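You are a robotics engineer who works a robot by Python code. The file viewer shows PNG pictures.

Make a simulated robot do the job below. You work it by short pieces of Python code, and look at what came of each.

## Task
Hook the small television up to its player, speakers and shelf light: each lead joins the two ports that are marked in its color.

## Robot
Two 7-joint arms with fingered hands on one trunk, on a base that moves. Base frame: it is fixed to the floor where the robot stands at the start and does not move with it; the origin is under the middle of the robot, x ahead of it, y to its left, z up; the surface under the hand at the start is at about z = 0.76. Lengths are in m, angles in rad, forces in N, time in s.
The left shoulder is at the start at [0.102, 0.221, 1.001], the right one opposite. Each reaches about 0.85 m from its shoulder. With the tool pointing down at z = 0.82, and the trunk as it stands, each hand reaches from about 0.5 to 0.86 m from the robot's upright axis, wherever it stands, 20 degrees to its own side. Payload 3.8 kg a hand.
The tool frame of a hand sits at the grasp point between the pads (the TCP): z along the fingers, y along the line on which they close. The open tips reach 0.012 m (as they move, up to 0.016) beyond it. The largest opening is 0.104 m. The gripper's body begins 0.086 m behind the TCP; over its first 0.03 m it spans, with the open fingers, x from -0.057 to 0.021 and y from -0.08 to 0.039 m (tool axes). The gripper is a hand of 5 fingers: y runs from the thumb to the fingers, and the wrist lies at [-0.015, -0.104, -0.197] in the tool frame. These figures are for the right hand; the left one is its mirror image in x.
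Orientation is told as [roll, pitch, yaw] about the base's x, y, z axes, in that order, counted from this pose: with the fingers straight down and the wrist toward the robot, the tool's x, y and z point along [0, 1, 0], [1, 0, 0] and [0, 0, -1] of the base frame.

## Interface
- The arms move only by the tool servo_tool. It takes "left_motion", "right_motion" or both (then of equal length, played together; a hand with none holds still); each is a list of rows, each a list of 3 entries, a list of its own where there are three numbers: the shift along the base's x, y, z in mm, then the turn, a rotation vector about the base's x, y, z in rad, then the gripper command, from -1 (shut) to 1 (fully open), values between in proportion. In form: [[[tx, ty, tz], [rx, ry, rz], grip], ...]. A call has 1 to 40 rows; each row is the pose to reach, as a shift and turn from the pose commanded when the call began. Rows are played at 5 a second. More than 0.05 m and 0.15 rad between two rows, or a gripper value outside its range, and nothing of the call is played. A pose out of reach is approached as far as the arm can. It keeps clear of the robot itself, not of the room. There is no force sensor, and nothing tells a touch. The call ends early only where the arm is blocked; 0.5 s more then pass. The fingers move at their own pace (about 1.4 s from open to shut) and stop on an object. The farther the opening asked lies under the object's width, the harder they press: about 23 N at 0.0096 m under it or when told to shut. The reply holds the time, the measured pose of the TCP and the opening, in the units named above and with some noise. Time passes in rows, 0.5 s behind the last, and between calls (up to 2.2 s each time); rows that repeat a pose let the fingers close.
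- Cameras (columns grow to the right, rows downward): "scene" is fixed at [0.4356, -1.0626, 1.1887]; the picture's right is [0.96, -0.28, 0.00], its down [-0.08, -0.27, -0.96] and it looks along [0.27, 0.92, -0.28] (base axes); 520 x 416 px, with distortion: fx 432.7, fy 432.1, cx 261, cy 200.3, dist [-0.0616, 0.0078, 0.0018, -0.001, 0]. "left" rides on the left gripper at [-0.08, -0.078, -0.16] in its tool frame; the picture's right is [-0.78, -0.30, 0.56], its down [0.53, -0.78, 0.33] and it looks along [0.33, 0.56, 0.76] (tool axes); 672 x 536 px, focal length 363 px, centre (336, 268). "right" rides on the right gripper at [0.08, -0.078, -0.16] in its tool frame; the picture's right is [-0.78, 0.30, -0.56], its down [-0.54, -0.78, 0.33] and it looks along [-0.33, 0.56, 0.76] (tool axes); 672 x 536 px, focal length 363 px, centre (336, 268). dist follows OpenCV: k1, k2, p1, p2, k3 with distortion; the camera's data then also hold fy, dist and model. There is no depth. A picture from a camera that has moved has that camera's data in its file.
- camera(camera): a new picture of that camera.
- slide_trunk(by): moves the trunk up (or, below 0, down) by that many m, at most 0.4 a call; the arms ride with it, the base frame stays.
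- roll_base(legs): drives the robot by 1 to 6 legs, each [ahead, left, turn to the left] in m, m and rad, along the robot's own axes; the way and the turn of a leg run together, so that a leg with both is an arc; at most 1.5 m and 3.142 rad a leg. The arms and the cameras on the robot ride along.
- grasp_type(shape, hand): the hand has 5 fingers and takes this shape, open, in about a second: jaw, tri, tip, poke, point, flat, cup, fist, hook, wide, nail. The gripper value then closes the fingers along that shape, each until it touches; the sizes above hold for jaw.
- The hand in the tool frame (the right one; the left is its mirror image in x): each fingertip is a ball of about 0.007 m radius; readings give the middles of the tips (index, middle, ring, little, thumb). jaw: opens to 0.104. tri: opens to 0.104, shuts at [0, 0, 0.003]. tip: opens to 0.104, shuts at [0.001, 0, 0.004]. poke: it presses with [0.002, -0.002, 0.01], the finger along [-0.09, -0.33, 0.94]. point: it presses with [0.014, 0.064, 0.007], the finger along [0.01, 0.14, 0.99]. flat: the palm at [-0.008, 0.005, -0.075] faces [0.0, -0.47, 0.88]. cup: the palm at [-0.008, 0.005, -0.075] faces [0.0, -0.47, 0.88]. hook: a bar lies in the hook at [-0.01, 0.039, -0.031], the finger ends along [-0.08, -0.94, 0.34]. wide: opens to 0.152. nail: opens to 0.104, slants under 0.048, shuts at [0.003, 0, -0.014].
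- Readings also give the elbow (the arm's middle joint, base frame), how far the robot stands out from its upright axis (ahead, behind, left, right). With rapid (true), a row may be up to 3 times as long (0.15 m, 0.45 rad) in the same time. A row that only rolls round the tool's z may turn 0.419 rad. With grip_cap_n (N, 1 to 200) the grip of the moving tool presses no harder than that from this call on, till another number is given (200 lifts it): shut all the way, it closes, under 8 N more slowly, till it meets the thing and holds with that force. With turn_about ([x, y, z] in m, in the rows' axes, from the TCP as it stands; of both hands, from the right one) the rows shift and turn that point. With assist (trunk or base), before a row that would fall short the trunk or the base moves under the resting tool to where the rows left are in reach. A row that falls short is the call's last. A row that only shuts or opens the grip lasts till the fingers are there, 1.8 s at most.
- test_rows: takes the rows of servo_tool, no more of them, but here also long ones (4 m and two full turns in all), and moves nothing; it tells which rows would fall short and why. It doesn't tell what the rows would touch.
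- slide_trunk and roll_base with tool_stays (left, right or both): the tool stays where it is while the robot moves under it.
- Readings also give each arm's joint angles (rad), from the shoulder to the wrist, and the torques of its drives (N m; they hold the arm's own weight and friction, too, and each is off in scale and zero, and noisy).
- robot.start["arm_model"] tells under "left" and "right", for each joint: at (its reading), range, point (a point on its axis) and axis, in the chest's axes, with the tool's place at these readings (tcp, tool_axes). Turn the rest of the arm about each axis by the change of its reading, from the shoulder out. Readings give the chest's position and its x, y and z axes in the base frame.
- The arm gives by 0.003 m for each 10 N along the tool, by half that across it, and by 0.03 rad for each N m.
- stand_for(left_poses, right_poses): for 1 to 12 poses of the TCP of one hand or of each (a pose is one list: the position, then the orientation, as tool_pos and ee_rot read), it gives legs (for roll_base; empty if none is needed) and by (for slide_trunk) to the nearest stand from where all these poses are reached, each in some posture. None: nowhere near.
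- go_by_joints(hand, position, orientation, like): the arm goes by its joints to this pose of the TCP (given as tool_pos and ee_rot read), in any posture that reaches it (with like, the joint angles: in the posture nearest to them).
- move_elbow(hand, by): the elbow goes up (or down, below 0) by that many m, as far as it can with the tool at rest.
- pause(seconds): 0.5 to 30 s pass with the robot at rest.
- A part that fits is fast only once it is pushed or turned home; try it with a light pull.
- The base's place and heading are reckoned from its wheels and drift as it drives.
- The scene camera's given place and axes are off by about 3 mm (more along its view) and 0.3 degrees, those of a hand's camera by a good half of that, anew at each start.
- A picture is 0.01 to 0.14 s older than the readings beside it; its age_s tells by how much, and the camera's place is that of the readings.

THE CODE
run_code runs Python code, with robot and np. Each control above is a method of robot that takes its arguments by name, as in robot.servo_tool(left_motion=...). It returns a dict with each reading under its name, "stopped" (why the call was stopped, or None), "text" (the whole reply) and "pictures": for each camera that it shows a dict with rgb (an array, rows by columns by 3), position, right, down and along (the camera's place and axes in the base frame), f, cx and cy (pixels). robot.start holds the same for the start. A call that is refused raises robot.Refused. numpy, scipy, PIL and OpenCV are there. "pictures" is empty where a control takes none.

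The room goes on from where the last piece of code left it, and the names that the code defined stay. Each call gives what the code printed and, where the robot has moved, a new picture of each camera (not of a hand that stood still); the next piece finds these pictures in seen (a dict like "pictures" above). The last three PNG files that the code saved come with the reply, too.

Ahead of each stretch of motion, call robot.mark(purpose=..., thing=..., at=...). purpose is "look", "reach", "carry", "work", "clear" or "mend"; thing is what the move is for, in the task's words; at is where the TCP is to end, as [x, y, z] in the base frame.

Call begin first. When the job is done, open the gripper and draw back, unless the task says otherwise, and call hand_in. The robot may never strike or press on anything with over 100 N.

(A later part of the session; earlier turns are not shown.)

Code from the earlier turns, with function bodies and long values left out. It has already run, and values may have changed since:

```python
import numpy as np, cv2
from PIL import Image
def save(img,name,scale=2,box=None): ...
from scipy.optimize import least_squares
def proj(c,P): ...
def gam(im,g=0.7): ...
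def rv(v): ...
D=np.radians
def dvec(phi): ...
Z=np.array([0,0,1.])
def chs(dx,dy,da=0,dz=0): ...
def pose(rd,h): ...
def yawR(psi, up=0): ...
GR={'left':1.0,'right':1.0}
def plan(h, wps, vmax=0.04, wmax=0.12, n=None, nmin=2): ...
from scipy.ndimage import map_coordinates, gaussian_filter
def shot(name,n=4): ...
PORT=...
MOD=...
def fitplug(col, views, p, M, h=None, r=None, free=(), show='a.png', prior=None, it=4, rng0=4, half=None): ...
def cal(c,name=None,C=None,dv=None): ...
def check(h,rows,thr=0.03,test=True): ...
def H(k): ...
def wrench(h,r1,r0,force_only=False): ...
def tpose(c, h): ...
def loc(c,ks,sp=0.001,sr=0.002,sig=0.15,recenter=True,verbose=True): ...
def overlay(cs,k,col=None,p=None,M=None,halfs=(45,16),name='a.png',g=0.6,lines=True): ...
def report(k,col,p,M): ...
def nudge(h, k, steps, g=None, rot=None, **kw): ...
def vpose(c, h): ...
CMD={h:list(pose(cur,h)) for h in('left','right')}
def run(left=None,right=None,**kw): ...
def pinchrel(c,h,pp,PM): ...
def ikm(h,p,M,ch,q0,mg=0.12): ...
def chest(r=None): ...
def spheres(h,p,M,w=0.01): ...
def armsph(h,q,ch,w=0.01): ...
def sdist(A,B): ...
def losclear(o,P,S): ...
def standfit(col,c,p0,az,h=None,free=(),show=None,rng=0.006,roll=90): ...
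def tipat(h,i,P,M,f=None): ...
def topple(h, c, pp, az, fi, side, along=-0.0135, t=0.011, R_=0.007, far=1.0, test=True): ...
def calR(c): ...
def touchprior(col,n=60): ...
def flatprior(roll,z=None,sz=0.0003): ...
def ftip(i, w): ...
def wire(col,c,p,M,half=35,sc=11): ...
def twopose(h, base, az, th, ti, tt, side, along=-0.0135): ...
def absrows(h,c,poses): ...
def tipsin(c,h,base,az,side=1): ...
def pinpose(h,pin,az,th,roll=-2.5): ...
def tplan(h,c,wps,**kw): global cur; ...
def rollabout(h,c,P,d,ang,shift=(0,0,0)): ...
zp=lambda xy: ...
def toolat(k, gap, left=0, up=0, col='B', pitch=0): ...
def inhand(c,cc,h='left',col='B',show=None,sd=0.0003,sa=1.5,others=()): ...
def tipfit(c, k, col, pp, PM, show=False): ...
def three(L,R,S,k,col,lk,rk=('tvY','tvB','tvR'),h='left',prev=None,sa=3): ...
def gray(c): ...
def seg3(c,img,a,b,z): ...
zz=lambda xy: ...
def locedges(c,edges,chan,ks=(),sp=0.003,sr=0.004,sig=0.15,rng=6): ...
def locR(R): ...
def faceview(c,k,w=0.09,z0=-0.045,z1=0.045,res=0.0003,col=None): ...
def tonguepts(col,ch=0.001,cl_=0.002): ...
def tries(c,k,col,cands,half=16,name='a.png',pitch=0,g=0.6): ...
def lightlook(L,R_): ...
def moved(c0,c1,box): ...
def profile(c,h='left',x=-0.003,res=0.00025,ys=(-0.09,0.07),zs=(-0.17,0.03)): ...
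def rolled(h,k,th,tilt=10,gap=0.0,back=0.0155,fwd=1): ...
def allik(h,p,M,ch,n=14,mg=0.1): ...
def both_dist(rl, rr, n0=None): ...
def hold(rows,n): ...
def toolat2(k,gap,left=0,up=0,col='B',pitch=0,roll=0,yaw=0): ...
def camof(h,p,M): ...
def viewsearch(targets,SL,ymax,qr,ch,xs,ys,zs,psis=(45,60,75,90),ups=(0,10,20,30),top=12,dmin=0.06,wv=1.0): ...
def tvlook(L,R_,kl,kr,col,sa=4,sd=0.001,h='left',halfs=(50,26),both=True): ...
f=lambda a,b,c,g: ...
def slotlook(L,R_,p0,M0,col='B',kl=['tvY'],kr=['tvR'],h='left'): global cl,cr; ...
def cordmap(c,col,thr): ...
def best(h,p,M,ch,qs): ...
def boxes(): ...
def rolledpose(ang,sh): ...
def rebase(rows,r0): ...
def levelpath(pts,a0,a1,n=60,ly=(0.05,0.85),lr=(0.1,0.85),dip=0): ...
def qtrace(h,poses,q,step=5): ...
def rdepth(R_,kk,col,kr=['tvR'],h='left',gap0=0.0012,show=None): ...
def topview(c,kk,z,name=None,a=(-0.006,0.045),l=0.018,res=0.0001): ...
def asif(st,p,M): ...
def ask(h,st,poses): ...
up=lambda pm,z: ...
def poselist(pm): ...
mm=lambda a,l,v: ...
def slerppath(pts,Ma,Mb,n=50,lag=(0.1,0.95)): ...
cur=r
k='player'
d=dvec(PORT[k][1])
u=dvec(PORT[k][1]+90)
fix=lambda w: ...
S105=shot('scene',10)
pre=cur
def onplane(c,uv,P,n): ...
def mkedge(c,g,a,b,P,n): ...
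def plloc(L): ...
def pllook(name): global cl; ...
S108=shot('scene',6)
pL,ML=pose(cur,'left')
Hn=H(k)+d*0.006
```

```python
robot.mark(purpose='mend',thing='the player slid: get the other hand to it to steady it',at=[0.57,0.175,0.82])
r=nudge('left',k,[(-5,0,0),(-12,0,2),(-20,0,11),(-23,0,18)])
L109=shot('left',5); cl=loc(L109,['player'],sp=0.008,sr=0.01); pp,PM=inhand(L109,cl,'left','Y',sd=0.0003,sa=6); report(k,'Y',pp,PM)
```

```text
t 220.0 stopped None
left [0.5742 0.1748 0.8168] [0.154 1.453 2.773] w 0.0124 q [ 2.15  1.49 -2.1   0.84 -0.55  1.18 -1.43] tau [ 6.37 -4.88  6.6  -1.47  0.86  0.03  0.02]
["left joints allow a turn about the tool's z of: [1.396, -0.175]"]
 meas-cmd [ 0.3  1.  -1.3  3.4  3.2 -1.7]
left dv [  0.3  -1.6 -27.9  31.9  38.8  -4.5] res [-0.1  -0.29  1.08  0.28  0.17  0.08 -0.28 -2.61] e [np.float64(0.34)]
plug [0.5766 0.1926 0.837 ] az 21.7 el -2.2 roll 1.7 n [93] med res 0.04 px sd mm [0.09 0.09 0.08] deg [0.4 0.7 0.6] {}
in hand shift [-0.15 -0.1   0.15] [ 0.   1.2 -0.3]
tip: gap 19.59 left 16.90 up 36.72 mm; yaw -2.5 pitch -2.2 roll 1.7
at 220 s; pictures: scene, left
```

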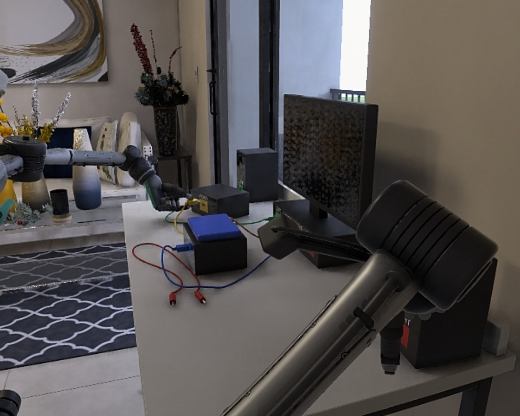

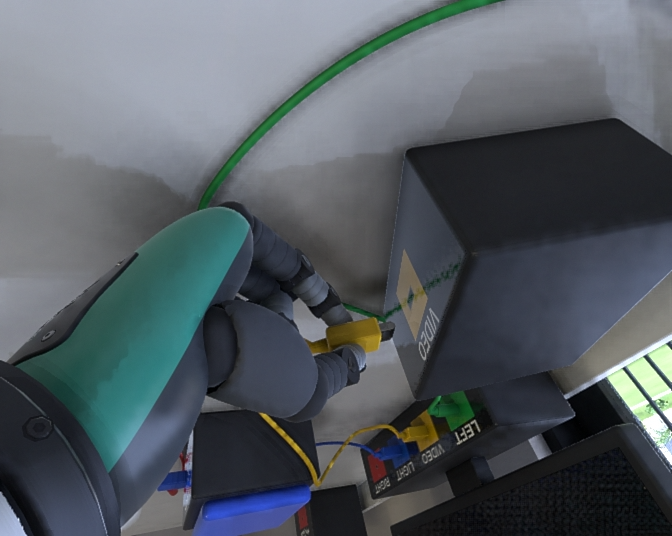

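```python
PLAYER0=[PORT['player'][0].copy(),PORT['player'][1]]
PORT['player'][0]=PLAYER0[0]+d*0.006
cl=loc(L109,['player'],sp=0.003,sr=0.004); pp,PM=inhand(L109,cl,'left','Y',sd=0.0003,sa=6); report(k,'Y',pp,PM)
r=robot.roll_base(legs=[[0.0,0.41,0.0]],tool_stays='left'); cur=r; print(r['stopped']); print(r['text'])
for h_ in('left','right'): CMD[h_]=list(pose(cur,h_))
L110=shot('left',5); R110=shot('right')
```

```text
left dv [-2.2  0.4 -2.4  0.4  2.9 -3.1] res [-0.01 -0.03 -0.01 -0.05  0.01 -0.03  0.02  0.  ] e [np.float64(0.04)]
plug [0.5914 0.1805 0.8184] az 23.5 el -1.3 roll 3.1 n [124] med res 0.05 px sd mm [0.08 0.09 0.07] deg [0.5 0.4 0.6] {}
in hand shift [-0.2  -0.08  0.1 ] [ 0.   1.6 -0.5]
tip: gap 17.04 left 0.12 up 18.23 mm; yaw -0.7 pitch -1.3 roll 3.1
None
clock: 228.8
left_tool_pos: [0.5793, 0.1787, 0.8189]
left_ee_rot: [0.156, 1.451, 2.777]
left_width: 0.0127
left_shape: tip
left_fingertips: [[-0.0007, 0.0086, 0.003], [0.008, -0.002, -0.0592], [0.0259, -0.004, -0.0646], [0.0368, -0.0061, -0.0711], [0.0002, -0.0122, 0.0019]]
left_joint angles: [1.881, 1.593, -1.74, 2.297, -1.913, 0.639, 0.321]
left_joint torques: [7.01, -0.68, 7.7, 0.64, -0.14, -0.75, 0.07]
left_elbow: [0.151, 0.4444, 0.9947]
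right_tool_pos: [0.6826, -0.3176, 0.9284]
right_ee_rot: [0.008, -0.267, 0.908]
right_width: 0.0602
right_shape: jaw
right_fingertips: [[0.0065, 0.0368, 0.0043], [-0.0105, 0.0367, 0.0036], [-0.027, 0.0371, 0.0], [-0.0429, 0.0385, -0.0117], [0.0002, -0.0384, 0.0029]]
right_joint angles: [1.349, 0.73, -0.346, 1.408, 1.457, -1.478, -0.557]
right_joint torques: [14.71, 3.96, 7.0, 4.2, 0.61, 0.83, -0.1]
right_elbow: [0.3293, -0.474, 0.9062]
trunk travel left (down, up): [-0.099, 0.357]
robot x, y, heading: [0.0261, -0.0634, 0.002]
stands out: [0.725, 0.344, 0.581, 0.479]
chest position: [0.0871, -0.0659, 1.0128]
chest axes: [[0.9455, -0.002, -0.3257], [0.002, 1.0, -0.0004], [0.3257, -0.0003, 0.9455]]
at 229 s; pictures: scene, right, left
```

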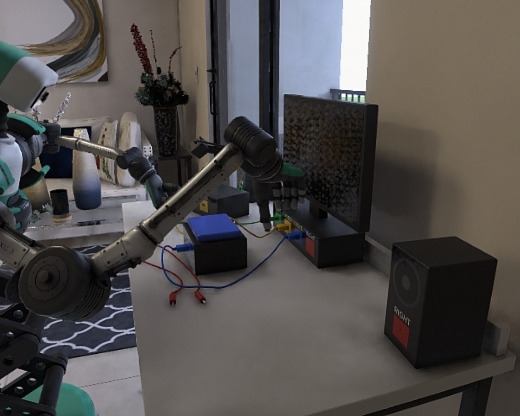

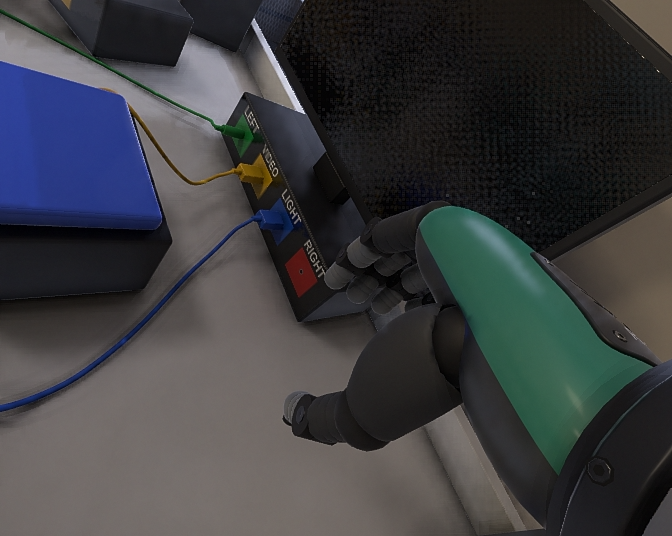

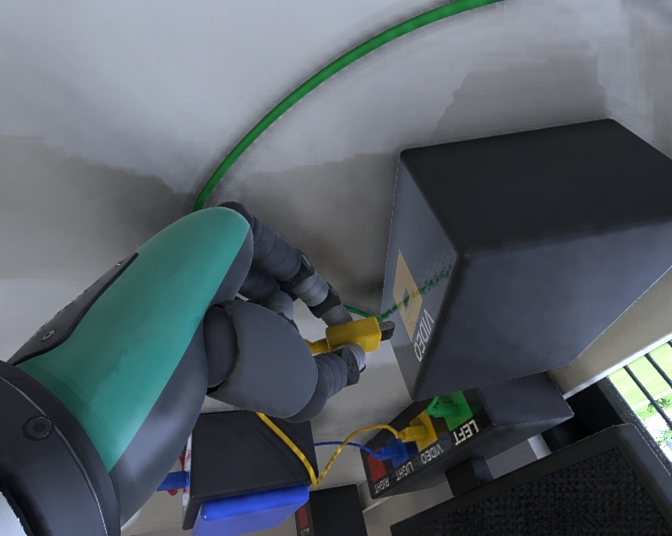

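```python
cl=loc(L110,['player'],sp=0.003,sr=0.004); pp,PM=inhand(L110,cl,'left','Y',sd=0.0003,sa=6); report(k,'Y',pp,PM)
cr=loc(R110,['tvR'],sp=0.003,sr=0.004); print('right offset',(vpose(R110,'right')[0]-tpose(R110,'right')[0]).round(4),'left offset',(vpose(L110,'left')[0]-tpose(L110,'left')[0]).round(4))
ch=chest()
PB=H(k)+d*0.042-u*0.028; PB[2]=0.852; MB=yawR(65,18)
rr=plan('right',[(np.array([0.675,-0.08,0.935]),yawR(58,16),-0.6),(PB+[0,-0.035,0.05],MB,-1),(PB,MB,-1)],vmax=0.04)
check('right',rr); both_dist([[[0,0,0],[0,0,0],-1]]*len(rr),rr)
```

```text
left dv [-3.9  0.5 -2.   1.1  6.3 -6.1] res [ 0.02 -0.01 -0.04 -0.07  0.   -0.11  0.09 -0.02] e [np.float64(0.05)]
plug [0.5938 0.1819 0.818 ] az 23.6 el -2.3 roll 3.8 n [85] med res 0.04 px sd mm [0.08 0.12 0.11] deg [0.9 0.5 0.7] {}
in hand shift [-0.21  0.12 -0.32] [ 0.6  2.4 -0.1]
tip: gap 14.25 left 0.36 up 17.66 mm; yaw -0.6 pitch -2.3 roll 3.8
right dv [-2.   0.9 -4.   0.4  2.4  0.3] res [-0.03 -0.01 -0.04 -0.03 -0.01 -0.05 -0.   -0.04] e [np.float64(0.02)]
right offset [-0.0045 -0.0014  0.0004] left offset [-0.0056 -0.0013  0.0007]
16 rows; clearance {'player': (0.0019, 'part', 0, 'row', 15)}
['every row is in reach']
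arm distance [0.46 0.43 0.4  0.36 0.33 0.3  0.26 0.23 0.2  0.17 0.14 0.12 0.1  0.08 0.06 0.05]
end q [ 1.88  1.59 -1.73  2.29 -1.9   0.64  0.31] [ 1.9  -0.09 -1.54  0.93  1.72 -0.64 -0.2 ]
at 229 s; pictures: scene
```

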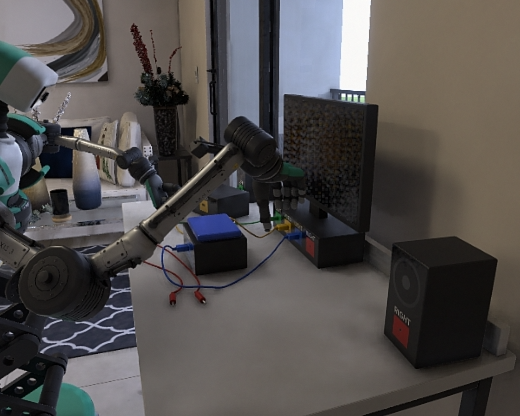

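```python
S=shot('scene',2); L=shot('left',2); R_=shot('right',2)
save(gam(S['rgb'],0.8),'s.png',2)
Image.fromarray(np.hstack([gam(L['rgb'],0.8),gam(R_['rgb'],0.8)])).save('a.png')
check('right',rr)
print(cur['text'])
```

```text
16 rows; clearance {'player': (0.0019, 'part', 0, 'row', 15)}
['every row is in reach']
clock: 228.8
left_tool_pos: [0.5793, 0.1787, 0.8189]
left_ee_rot: [0.156, 1.451, 2.777]
left_width: 0.0127
left_shape: tip
left_fingertips: [[-0.0007, 0.0086, 0.003], [0.008, -0.002, -0.0592], [0.0259, -0.004, -0.0646], [0.0368, -0.0061, -0.0711], [0.0002, -0.0122, 0.0019]]
left_joint angles: [1.881, 1.593, -1.74, 2.297, -1.913, 0.639, 0.321]
left_joint torques: [7.01, -0.68, 7.7, 0.64, -0.14, -0.75, 0.07]
left_elbow: [0.151, 0.4444, 0.9947]
right_tool_pos: [0.6826, -0.3176, 0.9284]
right_ee_rot: [0.008, -0.267, 0.908]
right_width: 0.0602
right_shape: jaw
right_fingertips: [[0.0065, 0.0368, 0.0043], [-0.0105, 0.0367, 0.0036], [-0.027, 0.0371, 0.0], [-0.0429, 0.0385, -0.0117], [0.0002, -0.0384, 0.0029]]
right_joint angles: [1.349, 0.73, -0.346, 1.408, 1.457, -1.478, -0.557]
right_joint torques: [14.71, 3.96, 7.0, 4.2, 0.61, 0.83, -0.1]
right_elbow: [0.3293, -0.474, 0.9062]
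trunk travel left (down, up): [-0.099, 0.357]
robot x, y, heading: [0.0261, -0.0634, 0.002]
stands out: [0.725, 0.344, 0.581, 0.479]
chest position: [0.0871, -0.0659, 1.0128]
chest axes: [[0.9455, -0.002, -0.3257], [0.002, 1.0, -0.0004], [0.3257, -0.0003, 0.9455]]
at 229 s; pictures: scene, s.png, a.png
```

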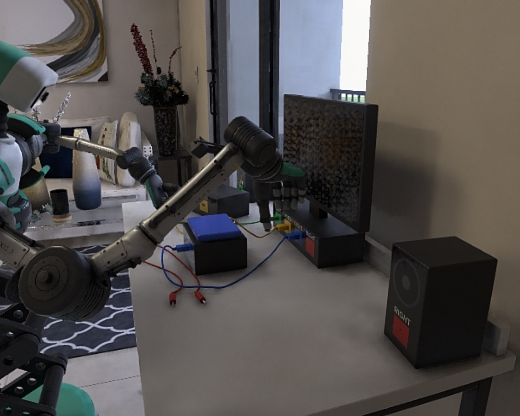

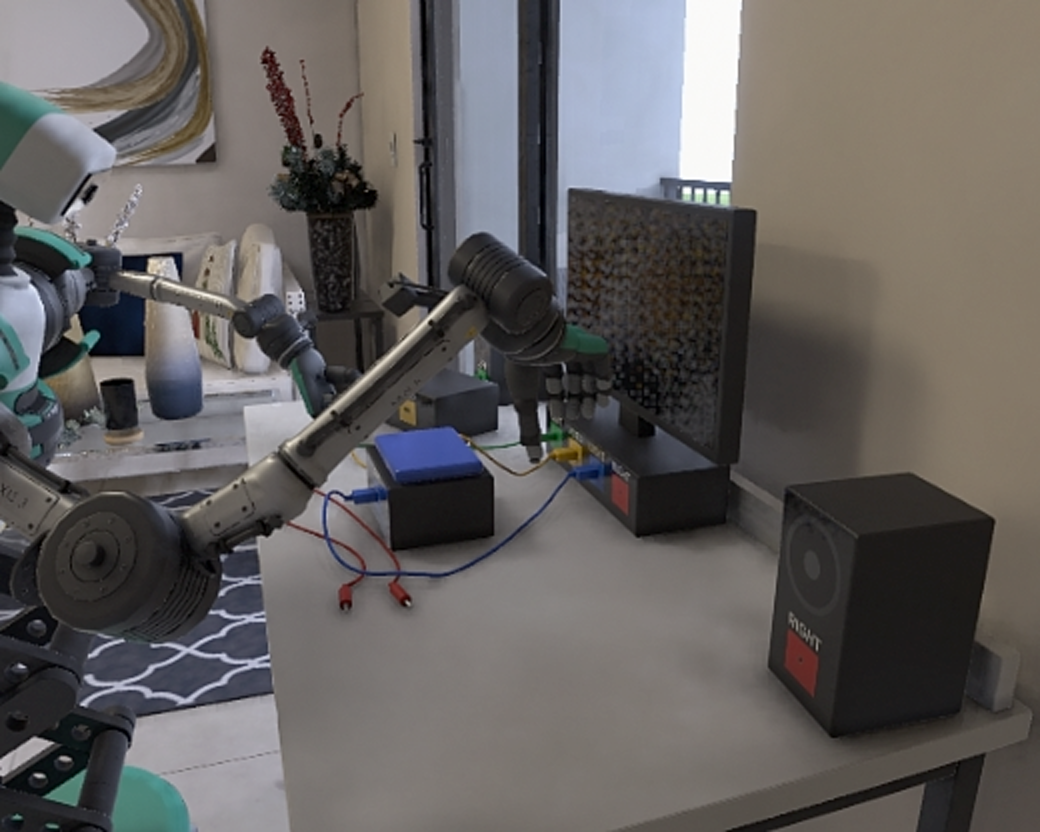

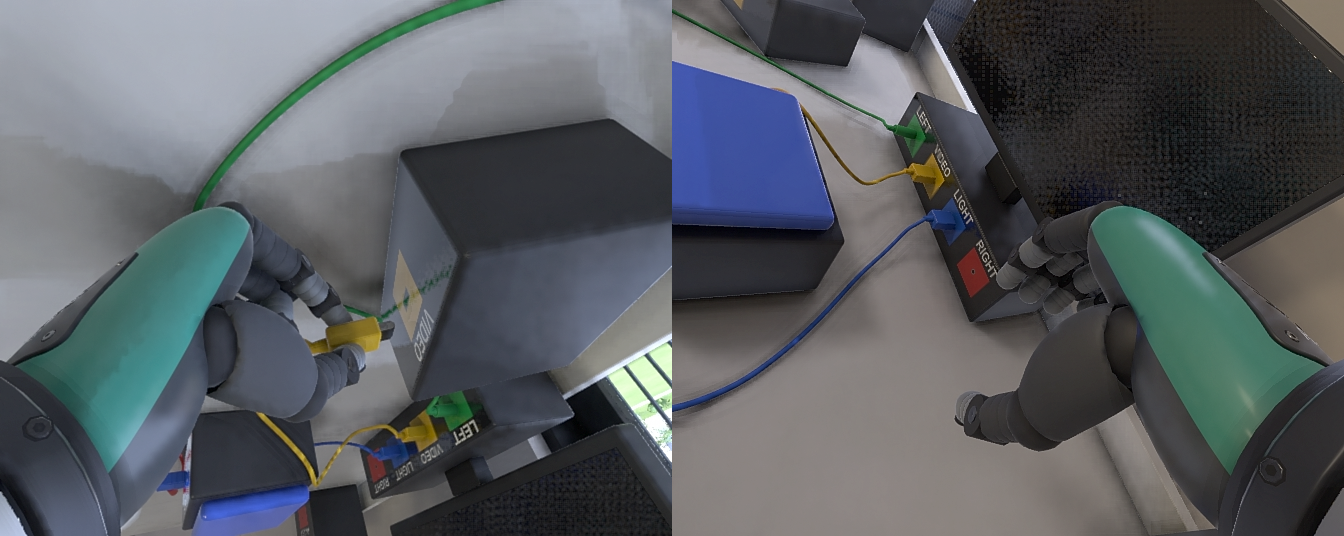

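```python
robot.mark(purpose="reach",thing="player (to steady it)",at=[float(x) for x in PB])
r=run(right=rr)
print(cur['right_tool_pos'],cur['right_ee_rot'],cur['right_width'],cur['right_fingertips'],cur['right_elbow'],cur['left_tool_pos'],cur['stopped'], cur['chest position'])
preR=cur
L111=shot('left',3); R111=shot('right',3)
Image.fromarray(np.hstack([gam(L111['rgb'],0.8),gam(R111['rgb'],0.8)])).save('a.png')
```

```text
t 232.5 stopped None
right [0.6641 0.1838 0.8514] [-0.001 -0.312  1.137] w 0.0 q [ 1.71 -0.13 -1.2   0.94  1.35 -0.82 -0.2 ] tau [16.17 -1.06  7.94  3.7   0.16  1.03 -0.06]
["right joints allow a turn about the tool's z of: [1.396, -0.349]"]
 meas-cmd [-0.9  1.1 -0.6 -2.4  0.   2.2]
[0.6641, 0.1838, 0.8514] [-0.001, -0.312, 1.137] 0.0 [[0.0072, 0.0047, 0.0045], [-0.0125, 0.0038, 0.003], [-0.0278, 0.0038, 0.0007], [-0.0427, 0.0063, -0.0125], [-0.0011, 0.0025, 0.0003]] [0.4093, -0.2226, 0.9535] [0.5796, 0.1785, 0.8191] None [0.0874, -0.0661, 1.0125]
at 233 s; pictures: scene, right, a.png
```

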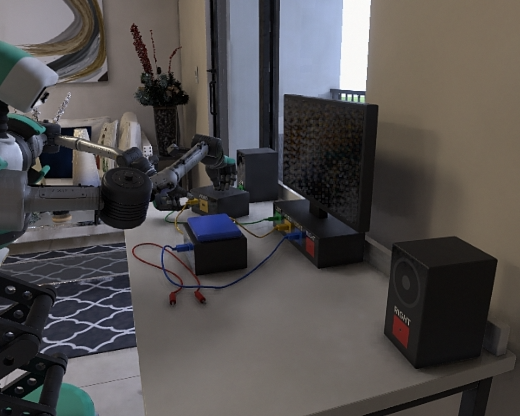

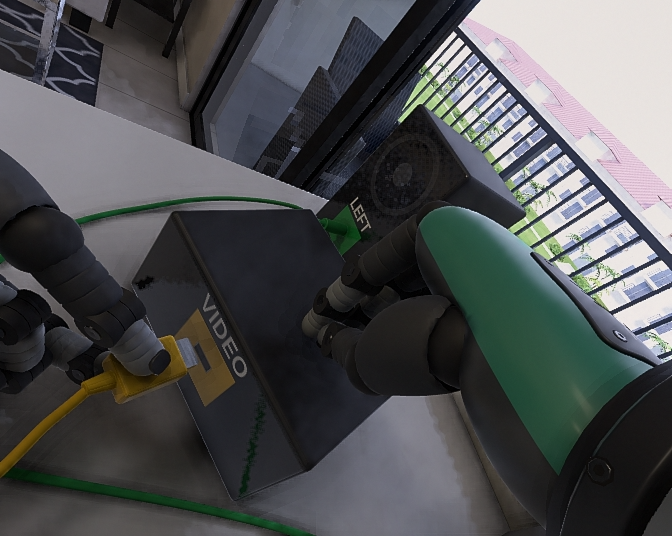

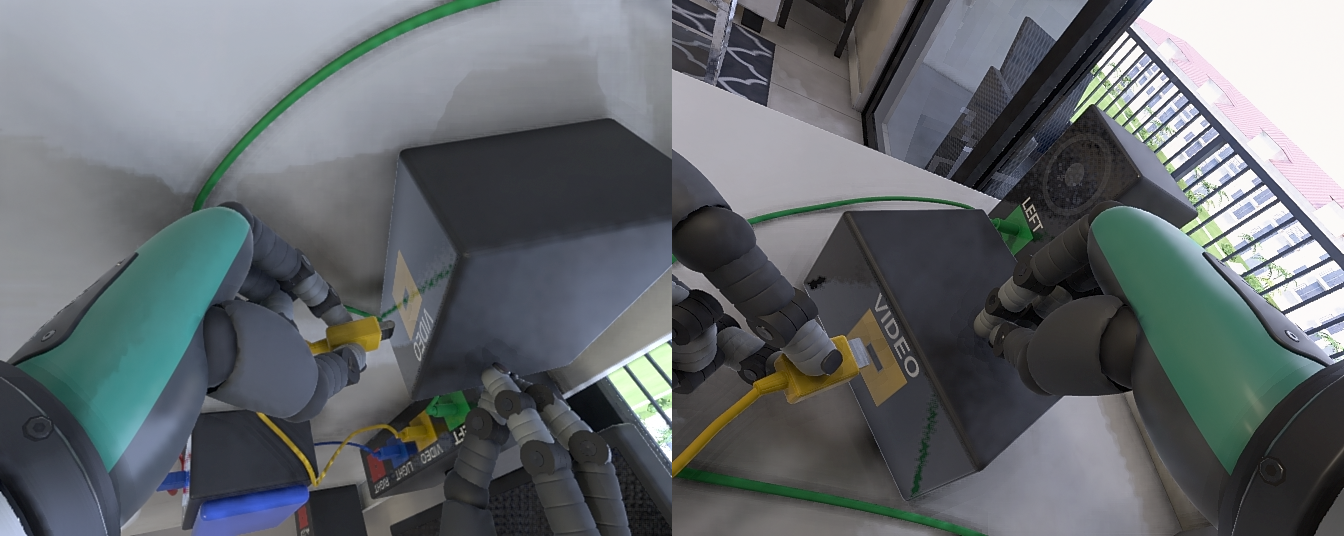

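```python
k='player'
p1,M1,cl,cr=tvlook(L111,R111,['player'],['player'],'Y',sa=3,sd=0.002,halfs=(55,55))
pinchrel(L111,'left',p1,M1)
```

```text
left dv [-3.9  0.5 -2.3  0.7  6.1 -6.2] res [ 0.02 -0.03 -0.07 -0.07 -0.   -0.07  0.1  -0.01] e [np.float64(0.06)]
right dv [-3.7 -1.1 -2.8  5.4  1.1 -3.5] res [-0.14  0.09 -0.11  0.08  0.05 -0.06  0.01 -0.04] e [np.float64(0.03)]
plug [0.594  0.1821 0.8181] az 24.2 el -2.3 roll 3.6 n [80] med res 0.05 px sd mm [0.09 0.11 0.12] deg [0.9 0.5 0.7] {}
in hand shift [-0.01  0.23 -0.47] [0.4 2.5 0.5]
tip: gap 13.93 left 0.61 up 17.82 mm; yaw 0.0 pitch -2.3 roll 3.6
plug [0.5938 0.1825 0.8186] az 24.3 el -2.1 roll 2.2 n [90, 59] med res 0.11 px sd mm [0.05 0.11 0.12] deg [0.9 0.4 0.4] {}
in hand shift [-0.09  0.65 -0.02] [-1.1  2.3  0.6]
tip: gap 14.01 left 1.02 up 18.32 mm; yaw 0.1 pitch -2.1 roll 2.2
pinch in the plug frame [-18.4   1.3  -2. ] tips [[-18.5, 2.6, -10.5], [-17.9, 2.6, 10.2]]
at 233 s; pictures: a.png
```

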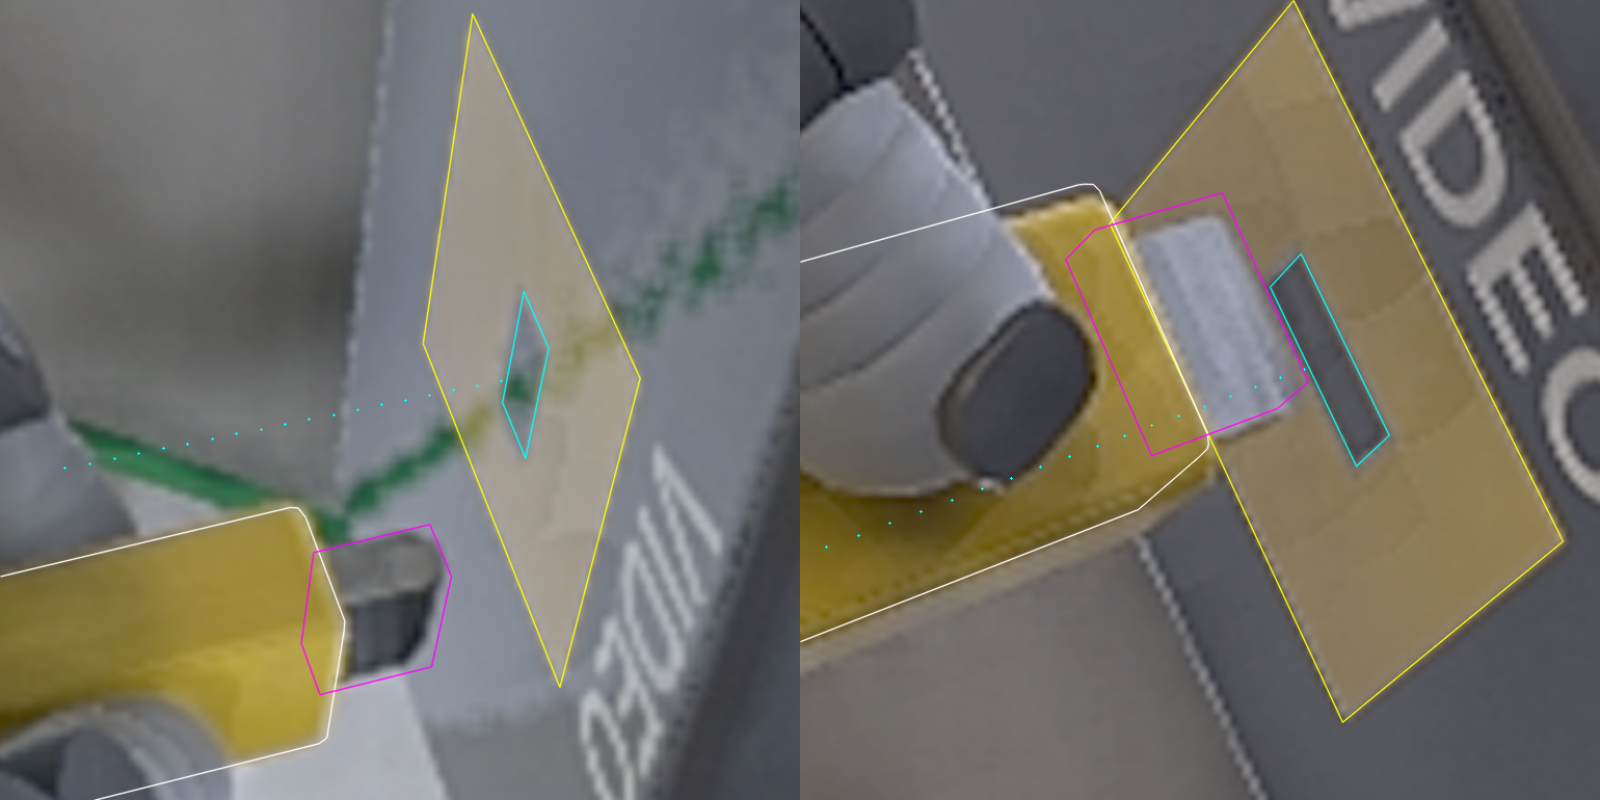

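```python
pv,Mv=vpose(L111,'left'); p0,M0=p1.copy(),M1.copy()
ray=(p0-cl['position']); ray/=np.linalg.norm(ray)
for s_ in (0.001,0.002,0.003):
    pp,PM=fitplug('Y',[cl,cr],p0+ray*s_,M0,'left',cur,show=None,rng0=3,it=4); report(k,'Y',pp,PM)
pp,PM=fitplug('Y',[cl,cr],p0+ray*0.002,M0,'left',cur,show='b.png',rng0=3,it=4)
overlay([cl,cr],k,'Y',pp,PM,halfs=(55,55),name='a.png')
print(MOD['Y'])
```

```text
Traceback (most recent call last):
  File "code243", line 5, in <module>
    pp,PM=fitplug('Y',[cl,cr],p0+ray*s_,M0,'left',cur,show=None,rng0=3,it=4); report(k,'Y',pp,PM)
          ~~~~~~~^^^^^^^^^^^^^^^^^^^^^^^^^^^^^^^^^^^^^^^^^^^^^^^^^^^^^^^^^^^
  File "code20", line 50, in fitplug
    Es=[meas_edges(c,ch,p+body(col,m)@M.T,cs,max(2.2,rng0-k*1.0)) for c,ch in zip(views,chs_)]
        ~~~~~~~~~~^^^^^^^^^^^^^^^^^^^^^^^^^^^^^^^^^^^^^^^^^^^^^^^
  File "code20", line 44, in meas_edges
    if cs: ok&=~occluded(c,B,pts3.mean(0),cs)
                ~~~~~~~~^^^^^^^^^^^^^^^^^^^^^
  File "code20", line 33, in occluded
    V=np.array([ray(c,u)[1] for u in uv]) if t==0 or 'V' not in locals() else V
                ~~~^^^^^
TypeError: 'numpy.ndarray' object is not callable
at 233 s; pictures: none, as the robot has not moved
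```

```python
import linecache,re
rayv=ray
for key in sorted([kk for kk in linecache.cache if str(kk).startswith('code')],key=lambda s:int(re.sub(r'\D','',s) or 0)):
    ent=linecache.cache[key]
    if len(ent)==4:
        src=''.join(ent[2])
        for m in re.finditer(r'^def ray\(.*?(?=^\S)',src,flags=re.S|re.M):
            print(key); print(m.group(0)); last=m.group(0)
exec(last)
print(ray)
```

```text
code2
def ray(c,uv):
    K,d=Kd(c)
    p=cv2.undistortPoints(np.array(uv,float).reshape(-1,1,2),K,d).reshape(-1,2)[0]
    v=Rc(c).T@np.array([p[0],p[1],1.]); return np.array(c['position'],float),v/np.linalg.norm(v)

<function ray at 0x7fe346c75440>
at 233 s; pictures: none, as the robot has not moved
```

```python
for s_ in (0.001,0.002,0.003):
    pp,PM=fitplug('Y',[cl,cr],p0+rayv*s_,M0,'left',cur,show=None,rng0=3,it=4); report(k,'Y',pp,PM)
pp,PM=fitplug('Y',[cl,cr],p0+rayv*0.002,M0,'left',cur,show='b.png',rng0=3,it=4)
overlay([cl,cr],k,'Y',pp,PM,halfs=(55,55),name='a.png')
print(MOD['Y'])
```

```text
plug [0.5938 0.1822 0.8187] az 23.6 el -2.7 roll -0.5 n [89, 87] med res 0.09 px sd mm [0.04 0.07 0.11] deg [0.8 0.4 0.3] {}
tip: gap 14.10 left 0.63 up 18.29 mm; yaw -0.6 pitch -2.7 roll -0.5
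plug [0.5945 0.1817 0.8177] az 24.9 el -2.1 roll 3.5 n [76, 97] med res 0.12 px sd mm [0.04 0.05 0.1 ] deg [0.5 0.4 0.2] {}
tip: gap 13.71 left 0.15 up 17.44 mm; yaw 0.7 pitch -2.1 roll 3.5
plug [0.5945 0.1816 0.8178] az 24.7 el -2.3 roll 2.7 n [76, 88] med res 0.11 px sd mm [0.04 0.06 0.1 ] deg [0.6 0.4 0.2] {}
tip: gap 13.72 left 0.00 up 17.45 mm; yaw 0.5 pitch -2.3 roll 2.7
plug [0.5945 0.1817 0.8177] az 24.9 el -2.1 roll 3.5 n [76, 97] med res 0.12 px sd mm [0.04 0.05 0.1 ] deg [0.5 0.4 0.2] {}
{'L': 0.027, 'w': 0.019, 't': 0.0108, 'pin': 0.009, 'pw': 0.014, 'pt': 0.0045}
at 233 s; pictures: b.png, a.png
```

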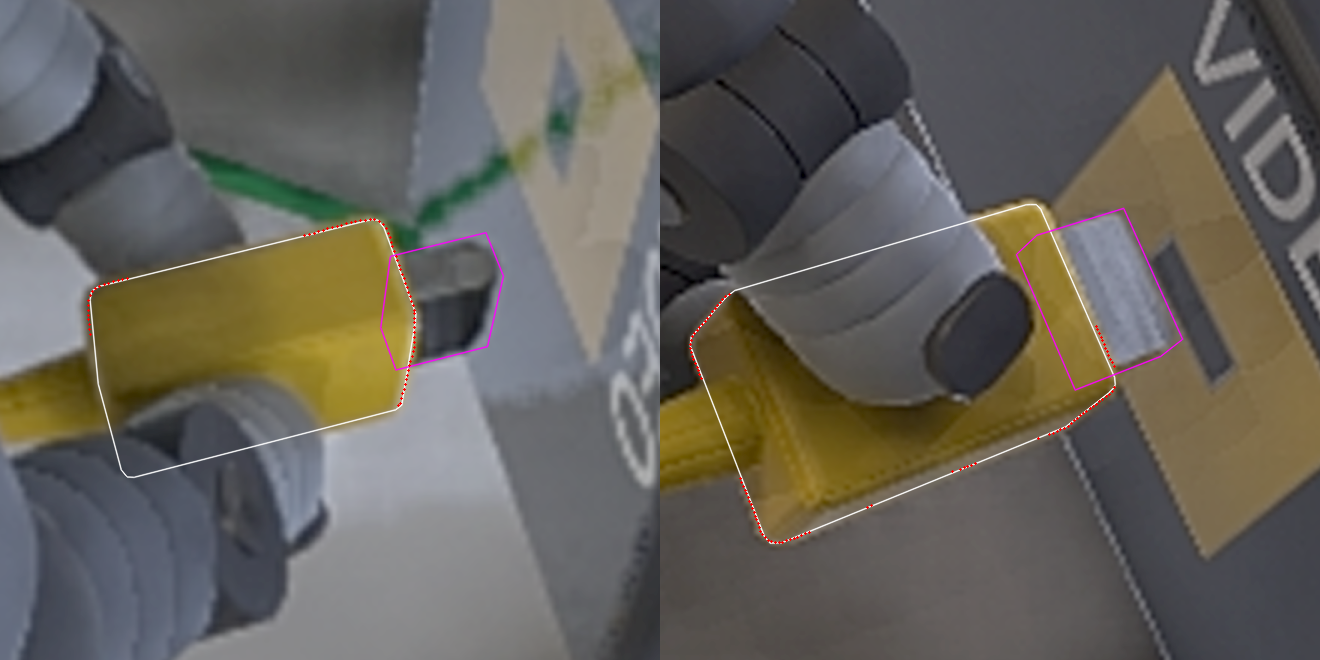

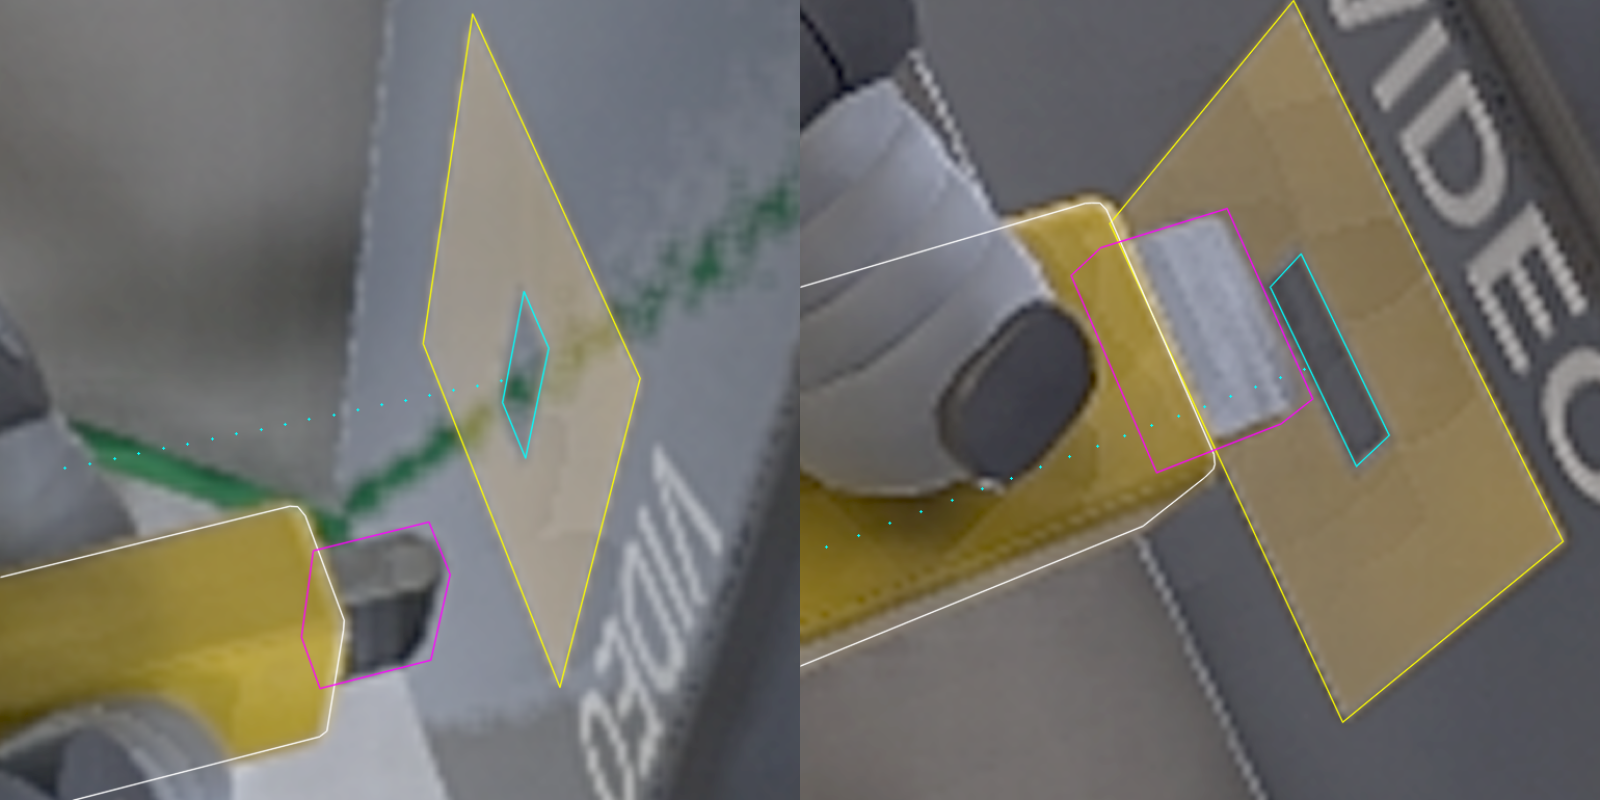

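```python
d=dvec(PORT[k][1]); u=dvec(PORT[k][1]+90)
pv,Mv=vpose(L111,'left'); PT=Mv.T@(pp-pv); MT=Mv.T@PM
print('right vis',vpose(R111,'right')[0])
def corrows(h,k,c,tip,dyaw,dpitch,fw,droll=0,ss=(0.5,1),g=None,fs=None):
    d=dvec(PORT[k][1]); u=dvec(PORT[k][1]+90); T=H(k)+(-tip[0]*d+tip[1]*u+tip[2]*Z)/1000
    w=-D(dyaw)*Z+D(dpitch)*u-D(droll)*d; o=T-vpose(c,h)[0]; rows=[]
    for i,s_ in enumerate(ss):
        wi=w*s_; t=(o-rv(wi)@o)*1000-(tip[1]*u+tip[2]*Z)*s_+d*fw*(s_ if fs is None else fs[i])
        rows.append([[float(x) for x in t],[float(x) for x in wi],GR[h] if g is None else g])
    return rows
rl=corrows('left',k,L111,(13.7,0.1,17.45),0.6,-0.7,10.2,ss=(0.25,0.6,0.9,1),fs=(0.15,0.45,0.8,1))
rr=[[[0,0,-z],[0,0,0],-1] for z in (4,7.5,10,11.5)]
robot.mark(purpose="carry",thing="yellow plug to the player's port, the right hand steadying the player",at=[float(x) for x in pose(cur,'left')[0]+np.array(rl[-1][0])/1000])
preL=cur
r=run(left=rl,right=rr)
print('wR',wrench('right',cur,preR,True).round(1),'wL',wrench('left',cur,preL,True).round(1), cur['right_fingertips'])
L112=shot('left',3); R112=shot('right',3)
p1,M1,cl,cr=tvlook(L112,R112,['player'],['player'],'Y',sa=2,sd=0.001,halfs=(45,45))
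```

```text
right vis [0.659  0.1834 0.8524]
t 233.8 stopped None
left [0.5879 0.1822 0.7989] [0.067 1.461 2.677] w 0.0127 q [ 1.85  1.57 -1.76  2.25 -1.94  0.58  0.3 ] tau [ 7.24 -0.34  7.8   0.79 -0.18 -0.73  0.09]
right [0.6671 0.1828 0.8441] [ 0.    -0.319  1.135] w 0.0 q [ 1.76 -0.1  -1.32  0.94  1.46 -0.74 -0.2 ] tau [13.18 -0.13  5.27  1.39  0.01  0.05 -0.26]
["left joints allow a turn about the tool's z of: [0.524, -5.061]", "right joints allow a turn about the tool's z of: [1.396, -0.349]"]
 meas-cmd [-0.7 -0.9 -2.2  0.3 -2.1 -1.1]
 meas-cmd [ 2.1  0.1  3.6  4.4 -2.   0.5]
wR [-0.6  0.7  6.2] wL [ 3.1 -1.5 -2.3] [[0.0075, 0.0039, 0.0042], [-0.0125, 0.0038, 0.003], [-0.0278, 0.0038, 0.0007], [-0.0427, 0.0063, -0.0125], [-0.0016, 0.0036, 0.0003]]
left dv [-3.6  0.5 -1.6  2.1  7.  -4.7] res [ 0.06 -0.06 -0.05  0.02 -0.03 -0.06  0.1  -0.1 ] e [np.float64(0.06)]
right dv [-2.4 -2.4 -4.6  0.5  1.3  0.9] res [ 0.55  0.04 -3.2  -0.01 -0.57 -0.06  3.55 -0.01] e [np.float64(0.33)]
plug [0.6024 0.1859 0.8003] az 23.9 el -1.7 roll 3.6 n [104] med res 0.03 px sd mm [0.08 0.1  0.1 ] deg [0.6 0.3 0.5] {}
in hand shift [-0.09 -0.   -0.02] [ 0.1  0.2 -0.5]
tip: gap 4.75 left 0.58 up 0.06 mm; yaw -0.3 pitch -1.7 roll 3.6
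plug [0.603  0.1873 0.8008] az 24.1 el -1.6 roll 4.2 n [98, 106] med res 0.11 px sd mm [0.08 0.06 0.12] deg [0.7 0.3 0.2] {}
in hand shift [1.05 1.02 0.42] [ 0.7  0.1 -0.4]
tip: gap 3.60 left 1.60 up 0.54 mm; yaw -0.1 pitch -1.6 roll 4.2
at 234 s; pictures: scene, right, left, a.png
```

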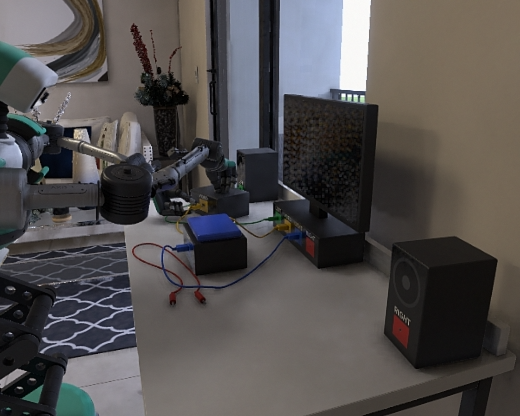

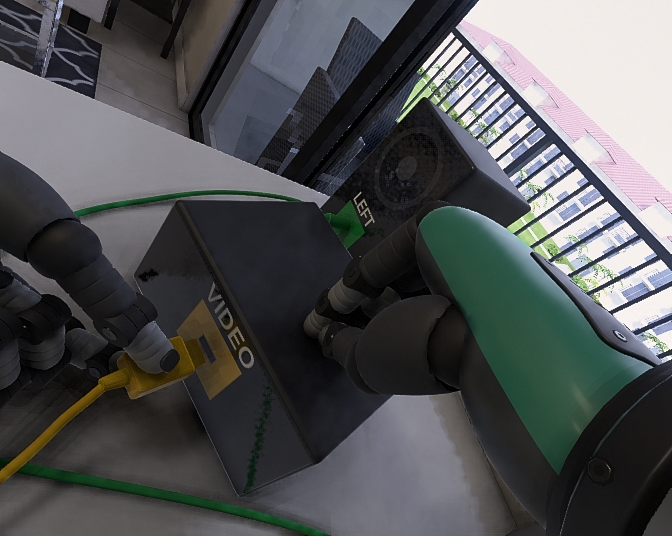

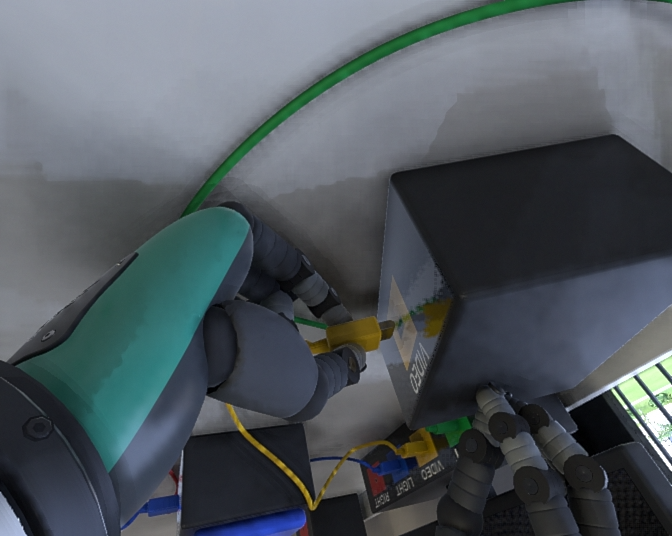

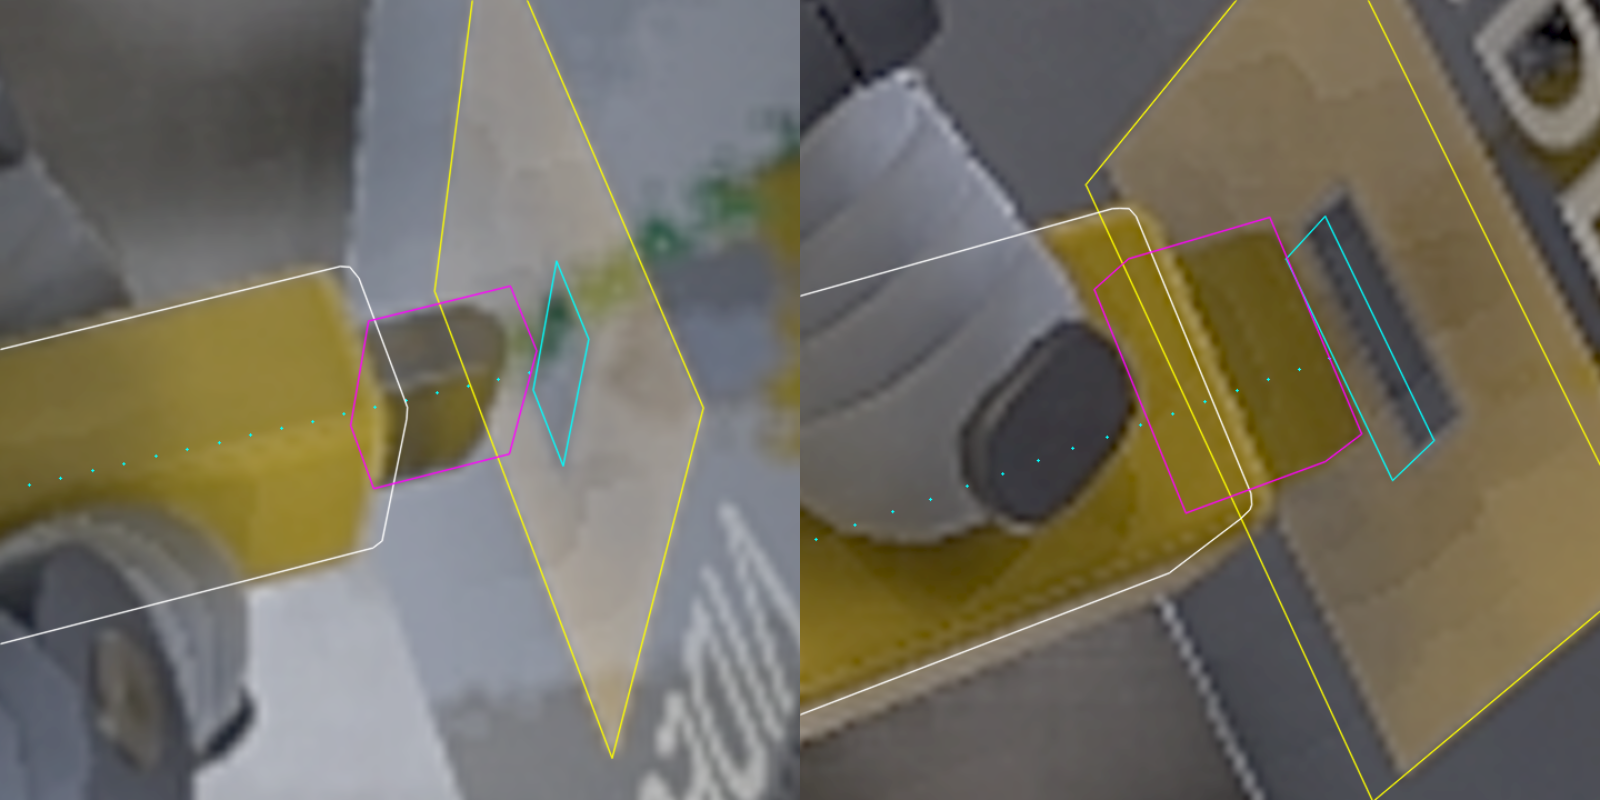

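```python
from scipy.ndimage import gaussian_filter
def feat(img):
    f=img.astype(float); g=np.log(f.mean(2)+8); ch=(f[...,0]+f[...,1]-2*f[...,2])/(f.sum(2)+24)
    return [gaussian_filter(x,0.8)-gaussian_filter(x,3.0) for x in (g,ch*1.5)]
def locplane(c,ref,k,UV,dv0=None,sp=0.002,sr=0.003,search=4,verbose=True):
    P=PORT[k][0]+np.outer(UV[:,0],dvec(PORT[k][1]+90))+np.outer(UV[:,1],Z)
    Fr=feat(ref['rgb']); Fc=feat(c['rgb']); q=proj(cal(ref),P); A=np.concatenate([map_coordinates(F,[q[:,1],q[:,0]],order=1) for F in Fr])
    dv0=np.array(ref['dv'] if dv0 is None else dv0); q=proj(cal(c,dv=dv0),P); samp=lambda q:np.concatenate([map_coordinates(F,[q[:,1],q[:,0]],order=1,mode='nearest') for F in Fc])
    best=min((np.mean(np.log1p(((samp(q+[dx,dy])-A)/0.02)**2)),dx,dy) for dx in np.arange(-search,search+.1,0.5) for dy in np.arange(-search,search+.1,0.5))
    s=least_squares(lambda x:np.r_[((proj(cal(c,dv=x),P[::40])-q[::40]-best[1:])/0.5).ravel(),(x-dv0)[:3]/sp,(x-dv0)[3:]/sr],dv0,x_scale=1e-3)
    wgt=np.sqrt(300/len(A))
    def f(x):
        r=(samp(proj(cal(c,dv=x),P))-A)/0.02; r=np.sign(r)*np.sqrt(np.log1p(r**2))
        return np.r_[r*wgt,(x-dv0)[:3]/sp,(x-dv0)[3:]/sr]
    s=least_squares(f,s.x,x_scale=1e-3,diff_step=None); c['dv']=s.x
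    if verbose: print(c['name'],'dv',(s.x*1000).round(1),'shift',best[1:],'cc %.2f'%np.corrcoef(samp(proj(cal(c),P)),A)[0,1])
    return cal(c)
g_=np.array([(a,b) for a in np.arange(-0.034,0.034,0.0005) for b in np.arange(-0.022,0.034,0.0005)])
UVr=g_[(g_[:,1]>0.012)|((g_[:,0]<-0.016)&(g_[:,0]>-0.027))]
UVl=g_[(g_[:,1]>0.012)|((g_[:,0]>0.012)&(g_[:,0]<0.027))]
cr=locplane(R112,R111,k,UVr); cl=locplane(L112,L111,k,UVl)
p1,M1=inhand(L112,cl,'left','Y',sd=0.0003,sa=2); report(k,'Y',p1,M1)
p1,M1=inhand(L112,cl,'left','Y',sd=0.001,sa=2,others=[cr]); report(k,'Y',p1,M1)
overlay([cl,cr],k,'Y',p1,M1,halfs=(45,45),name='a.png')
print(vpose(R112,'right')[0]-tpose(R112,'right')[0],vpose(R111,'right')[0]-tpose(R111,'right')[0])
print(vpose(L112,'left')[0]-tpose(L112,'left')[0],vpose(L111,'left')[0]-tpose(L111,'left')[0])
```

```text
right dv [-4.3 -1.3 -3.3  5.9  0.4 -4.9] shift (np.float64(1.0), np.float64(0.5)) cc 0.90
left dv [-3.6  0.8 -1.7 -0.2  7.2 -5.7] shift (np.float64(0.0), np.float64(0.0)) cc 0.83
plug [0.6023 0.186  0.8002] az 23.9 el -1.6 roll 3.7 n [104] med res 0.03 px sd mm [0.08 0.1  0.1 ] deg [0.6 0.3 0.5] {}
in hand shift [-0.09 -0.   -0.02] [ 0.1  0.2 -0.5]
tip: gap 4.80 left 0.69 up 0.02 mm; yaw -0.3 pitch -1.6 roll 3.7
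plug [0.602  0.1863 0.8006] az 23.3 el -2.0 roll 3.4 n [106, 56] med res 0.07 px sd mm [0.05 0.06 0.1 ] deg [0.6 0.3 0.3] {}
in hand shift [-0.26  0.47  0.28] [-0.2  0.4 -1.2]
tip: gap 4.97 left 1.04 up 0.31 mm; yaw -0.9 pitch -2.0 roll 3.4
[-0.0056 -0.0008 -0.0007] [-0.0049 -0.0007 -0.0008]
[-0.0053 -0.0014  0.0005] [-0.0057 -0.001   0.0008]
at 234 s; pictures: a.png
```

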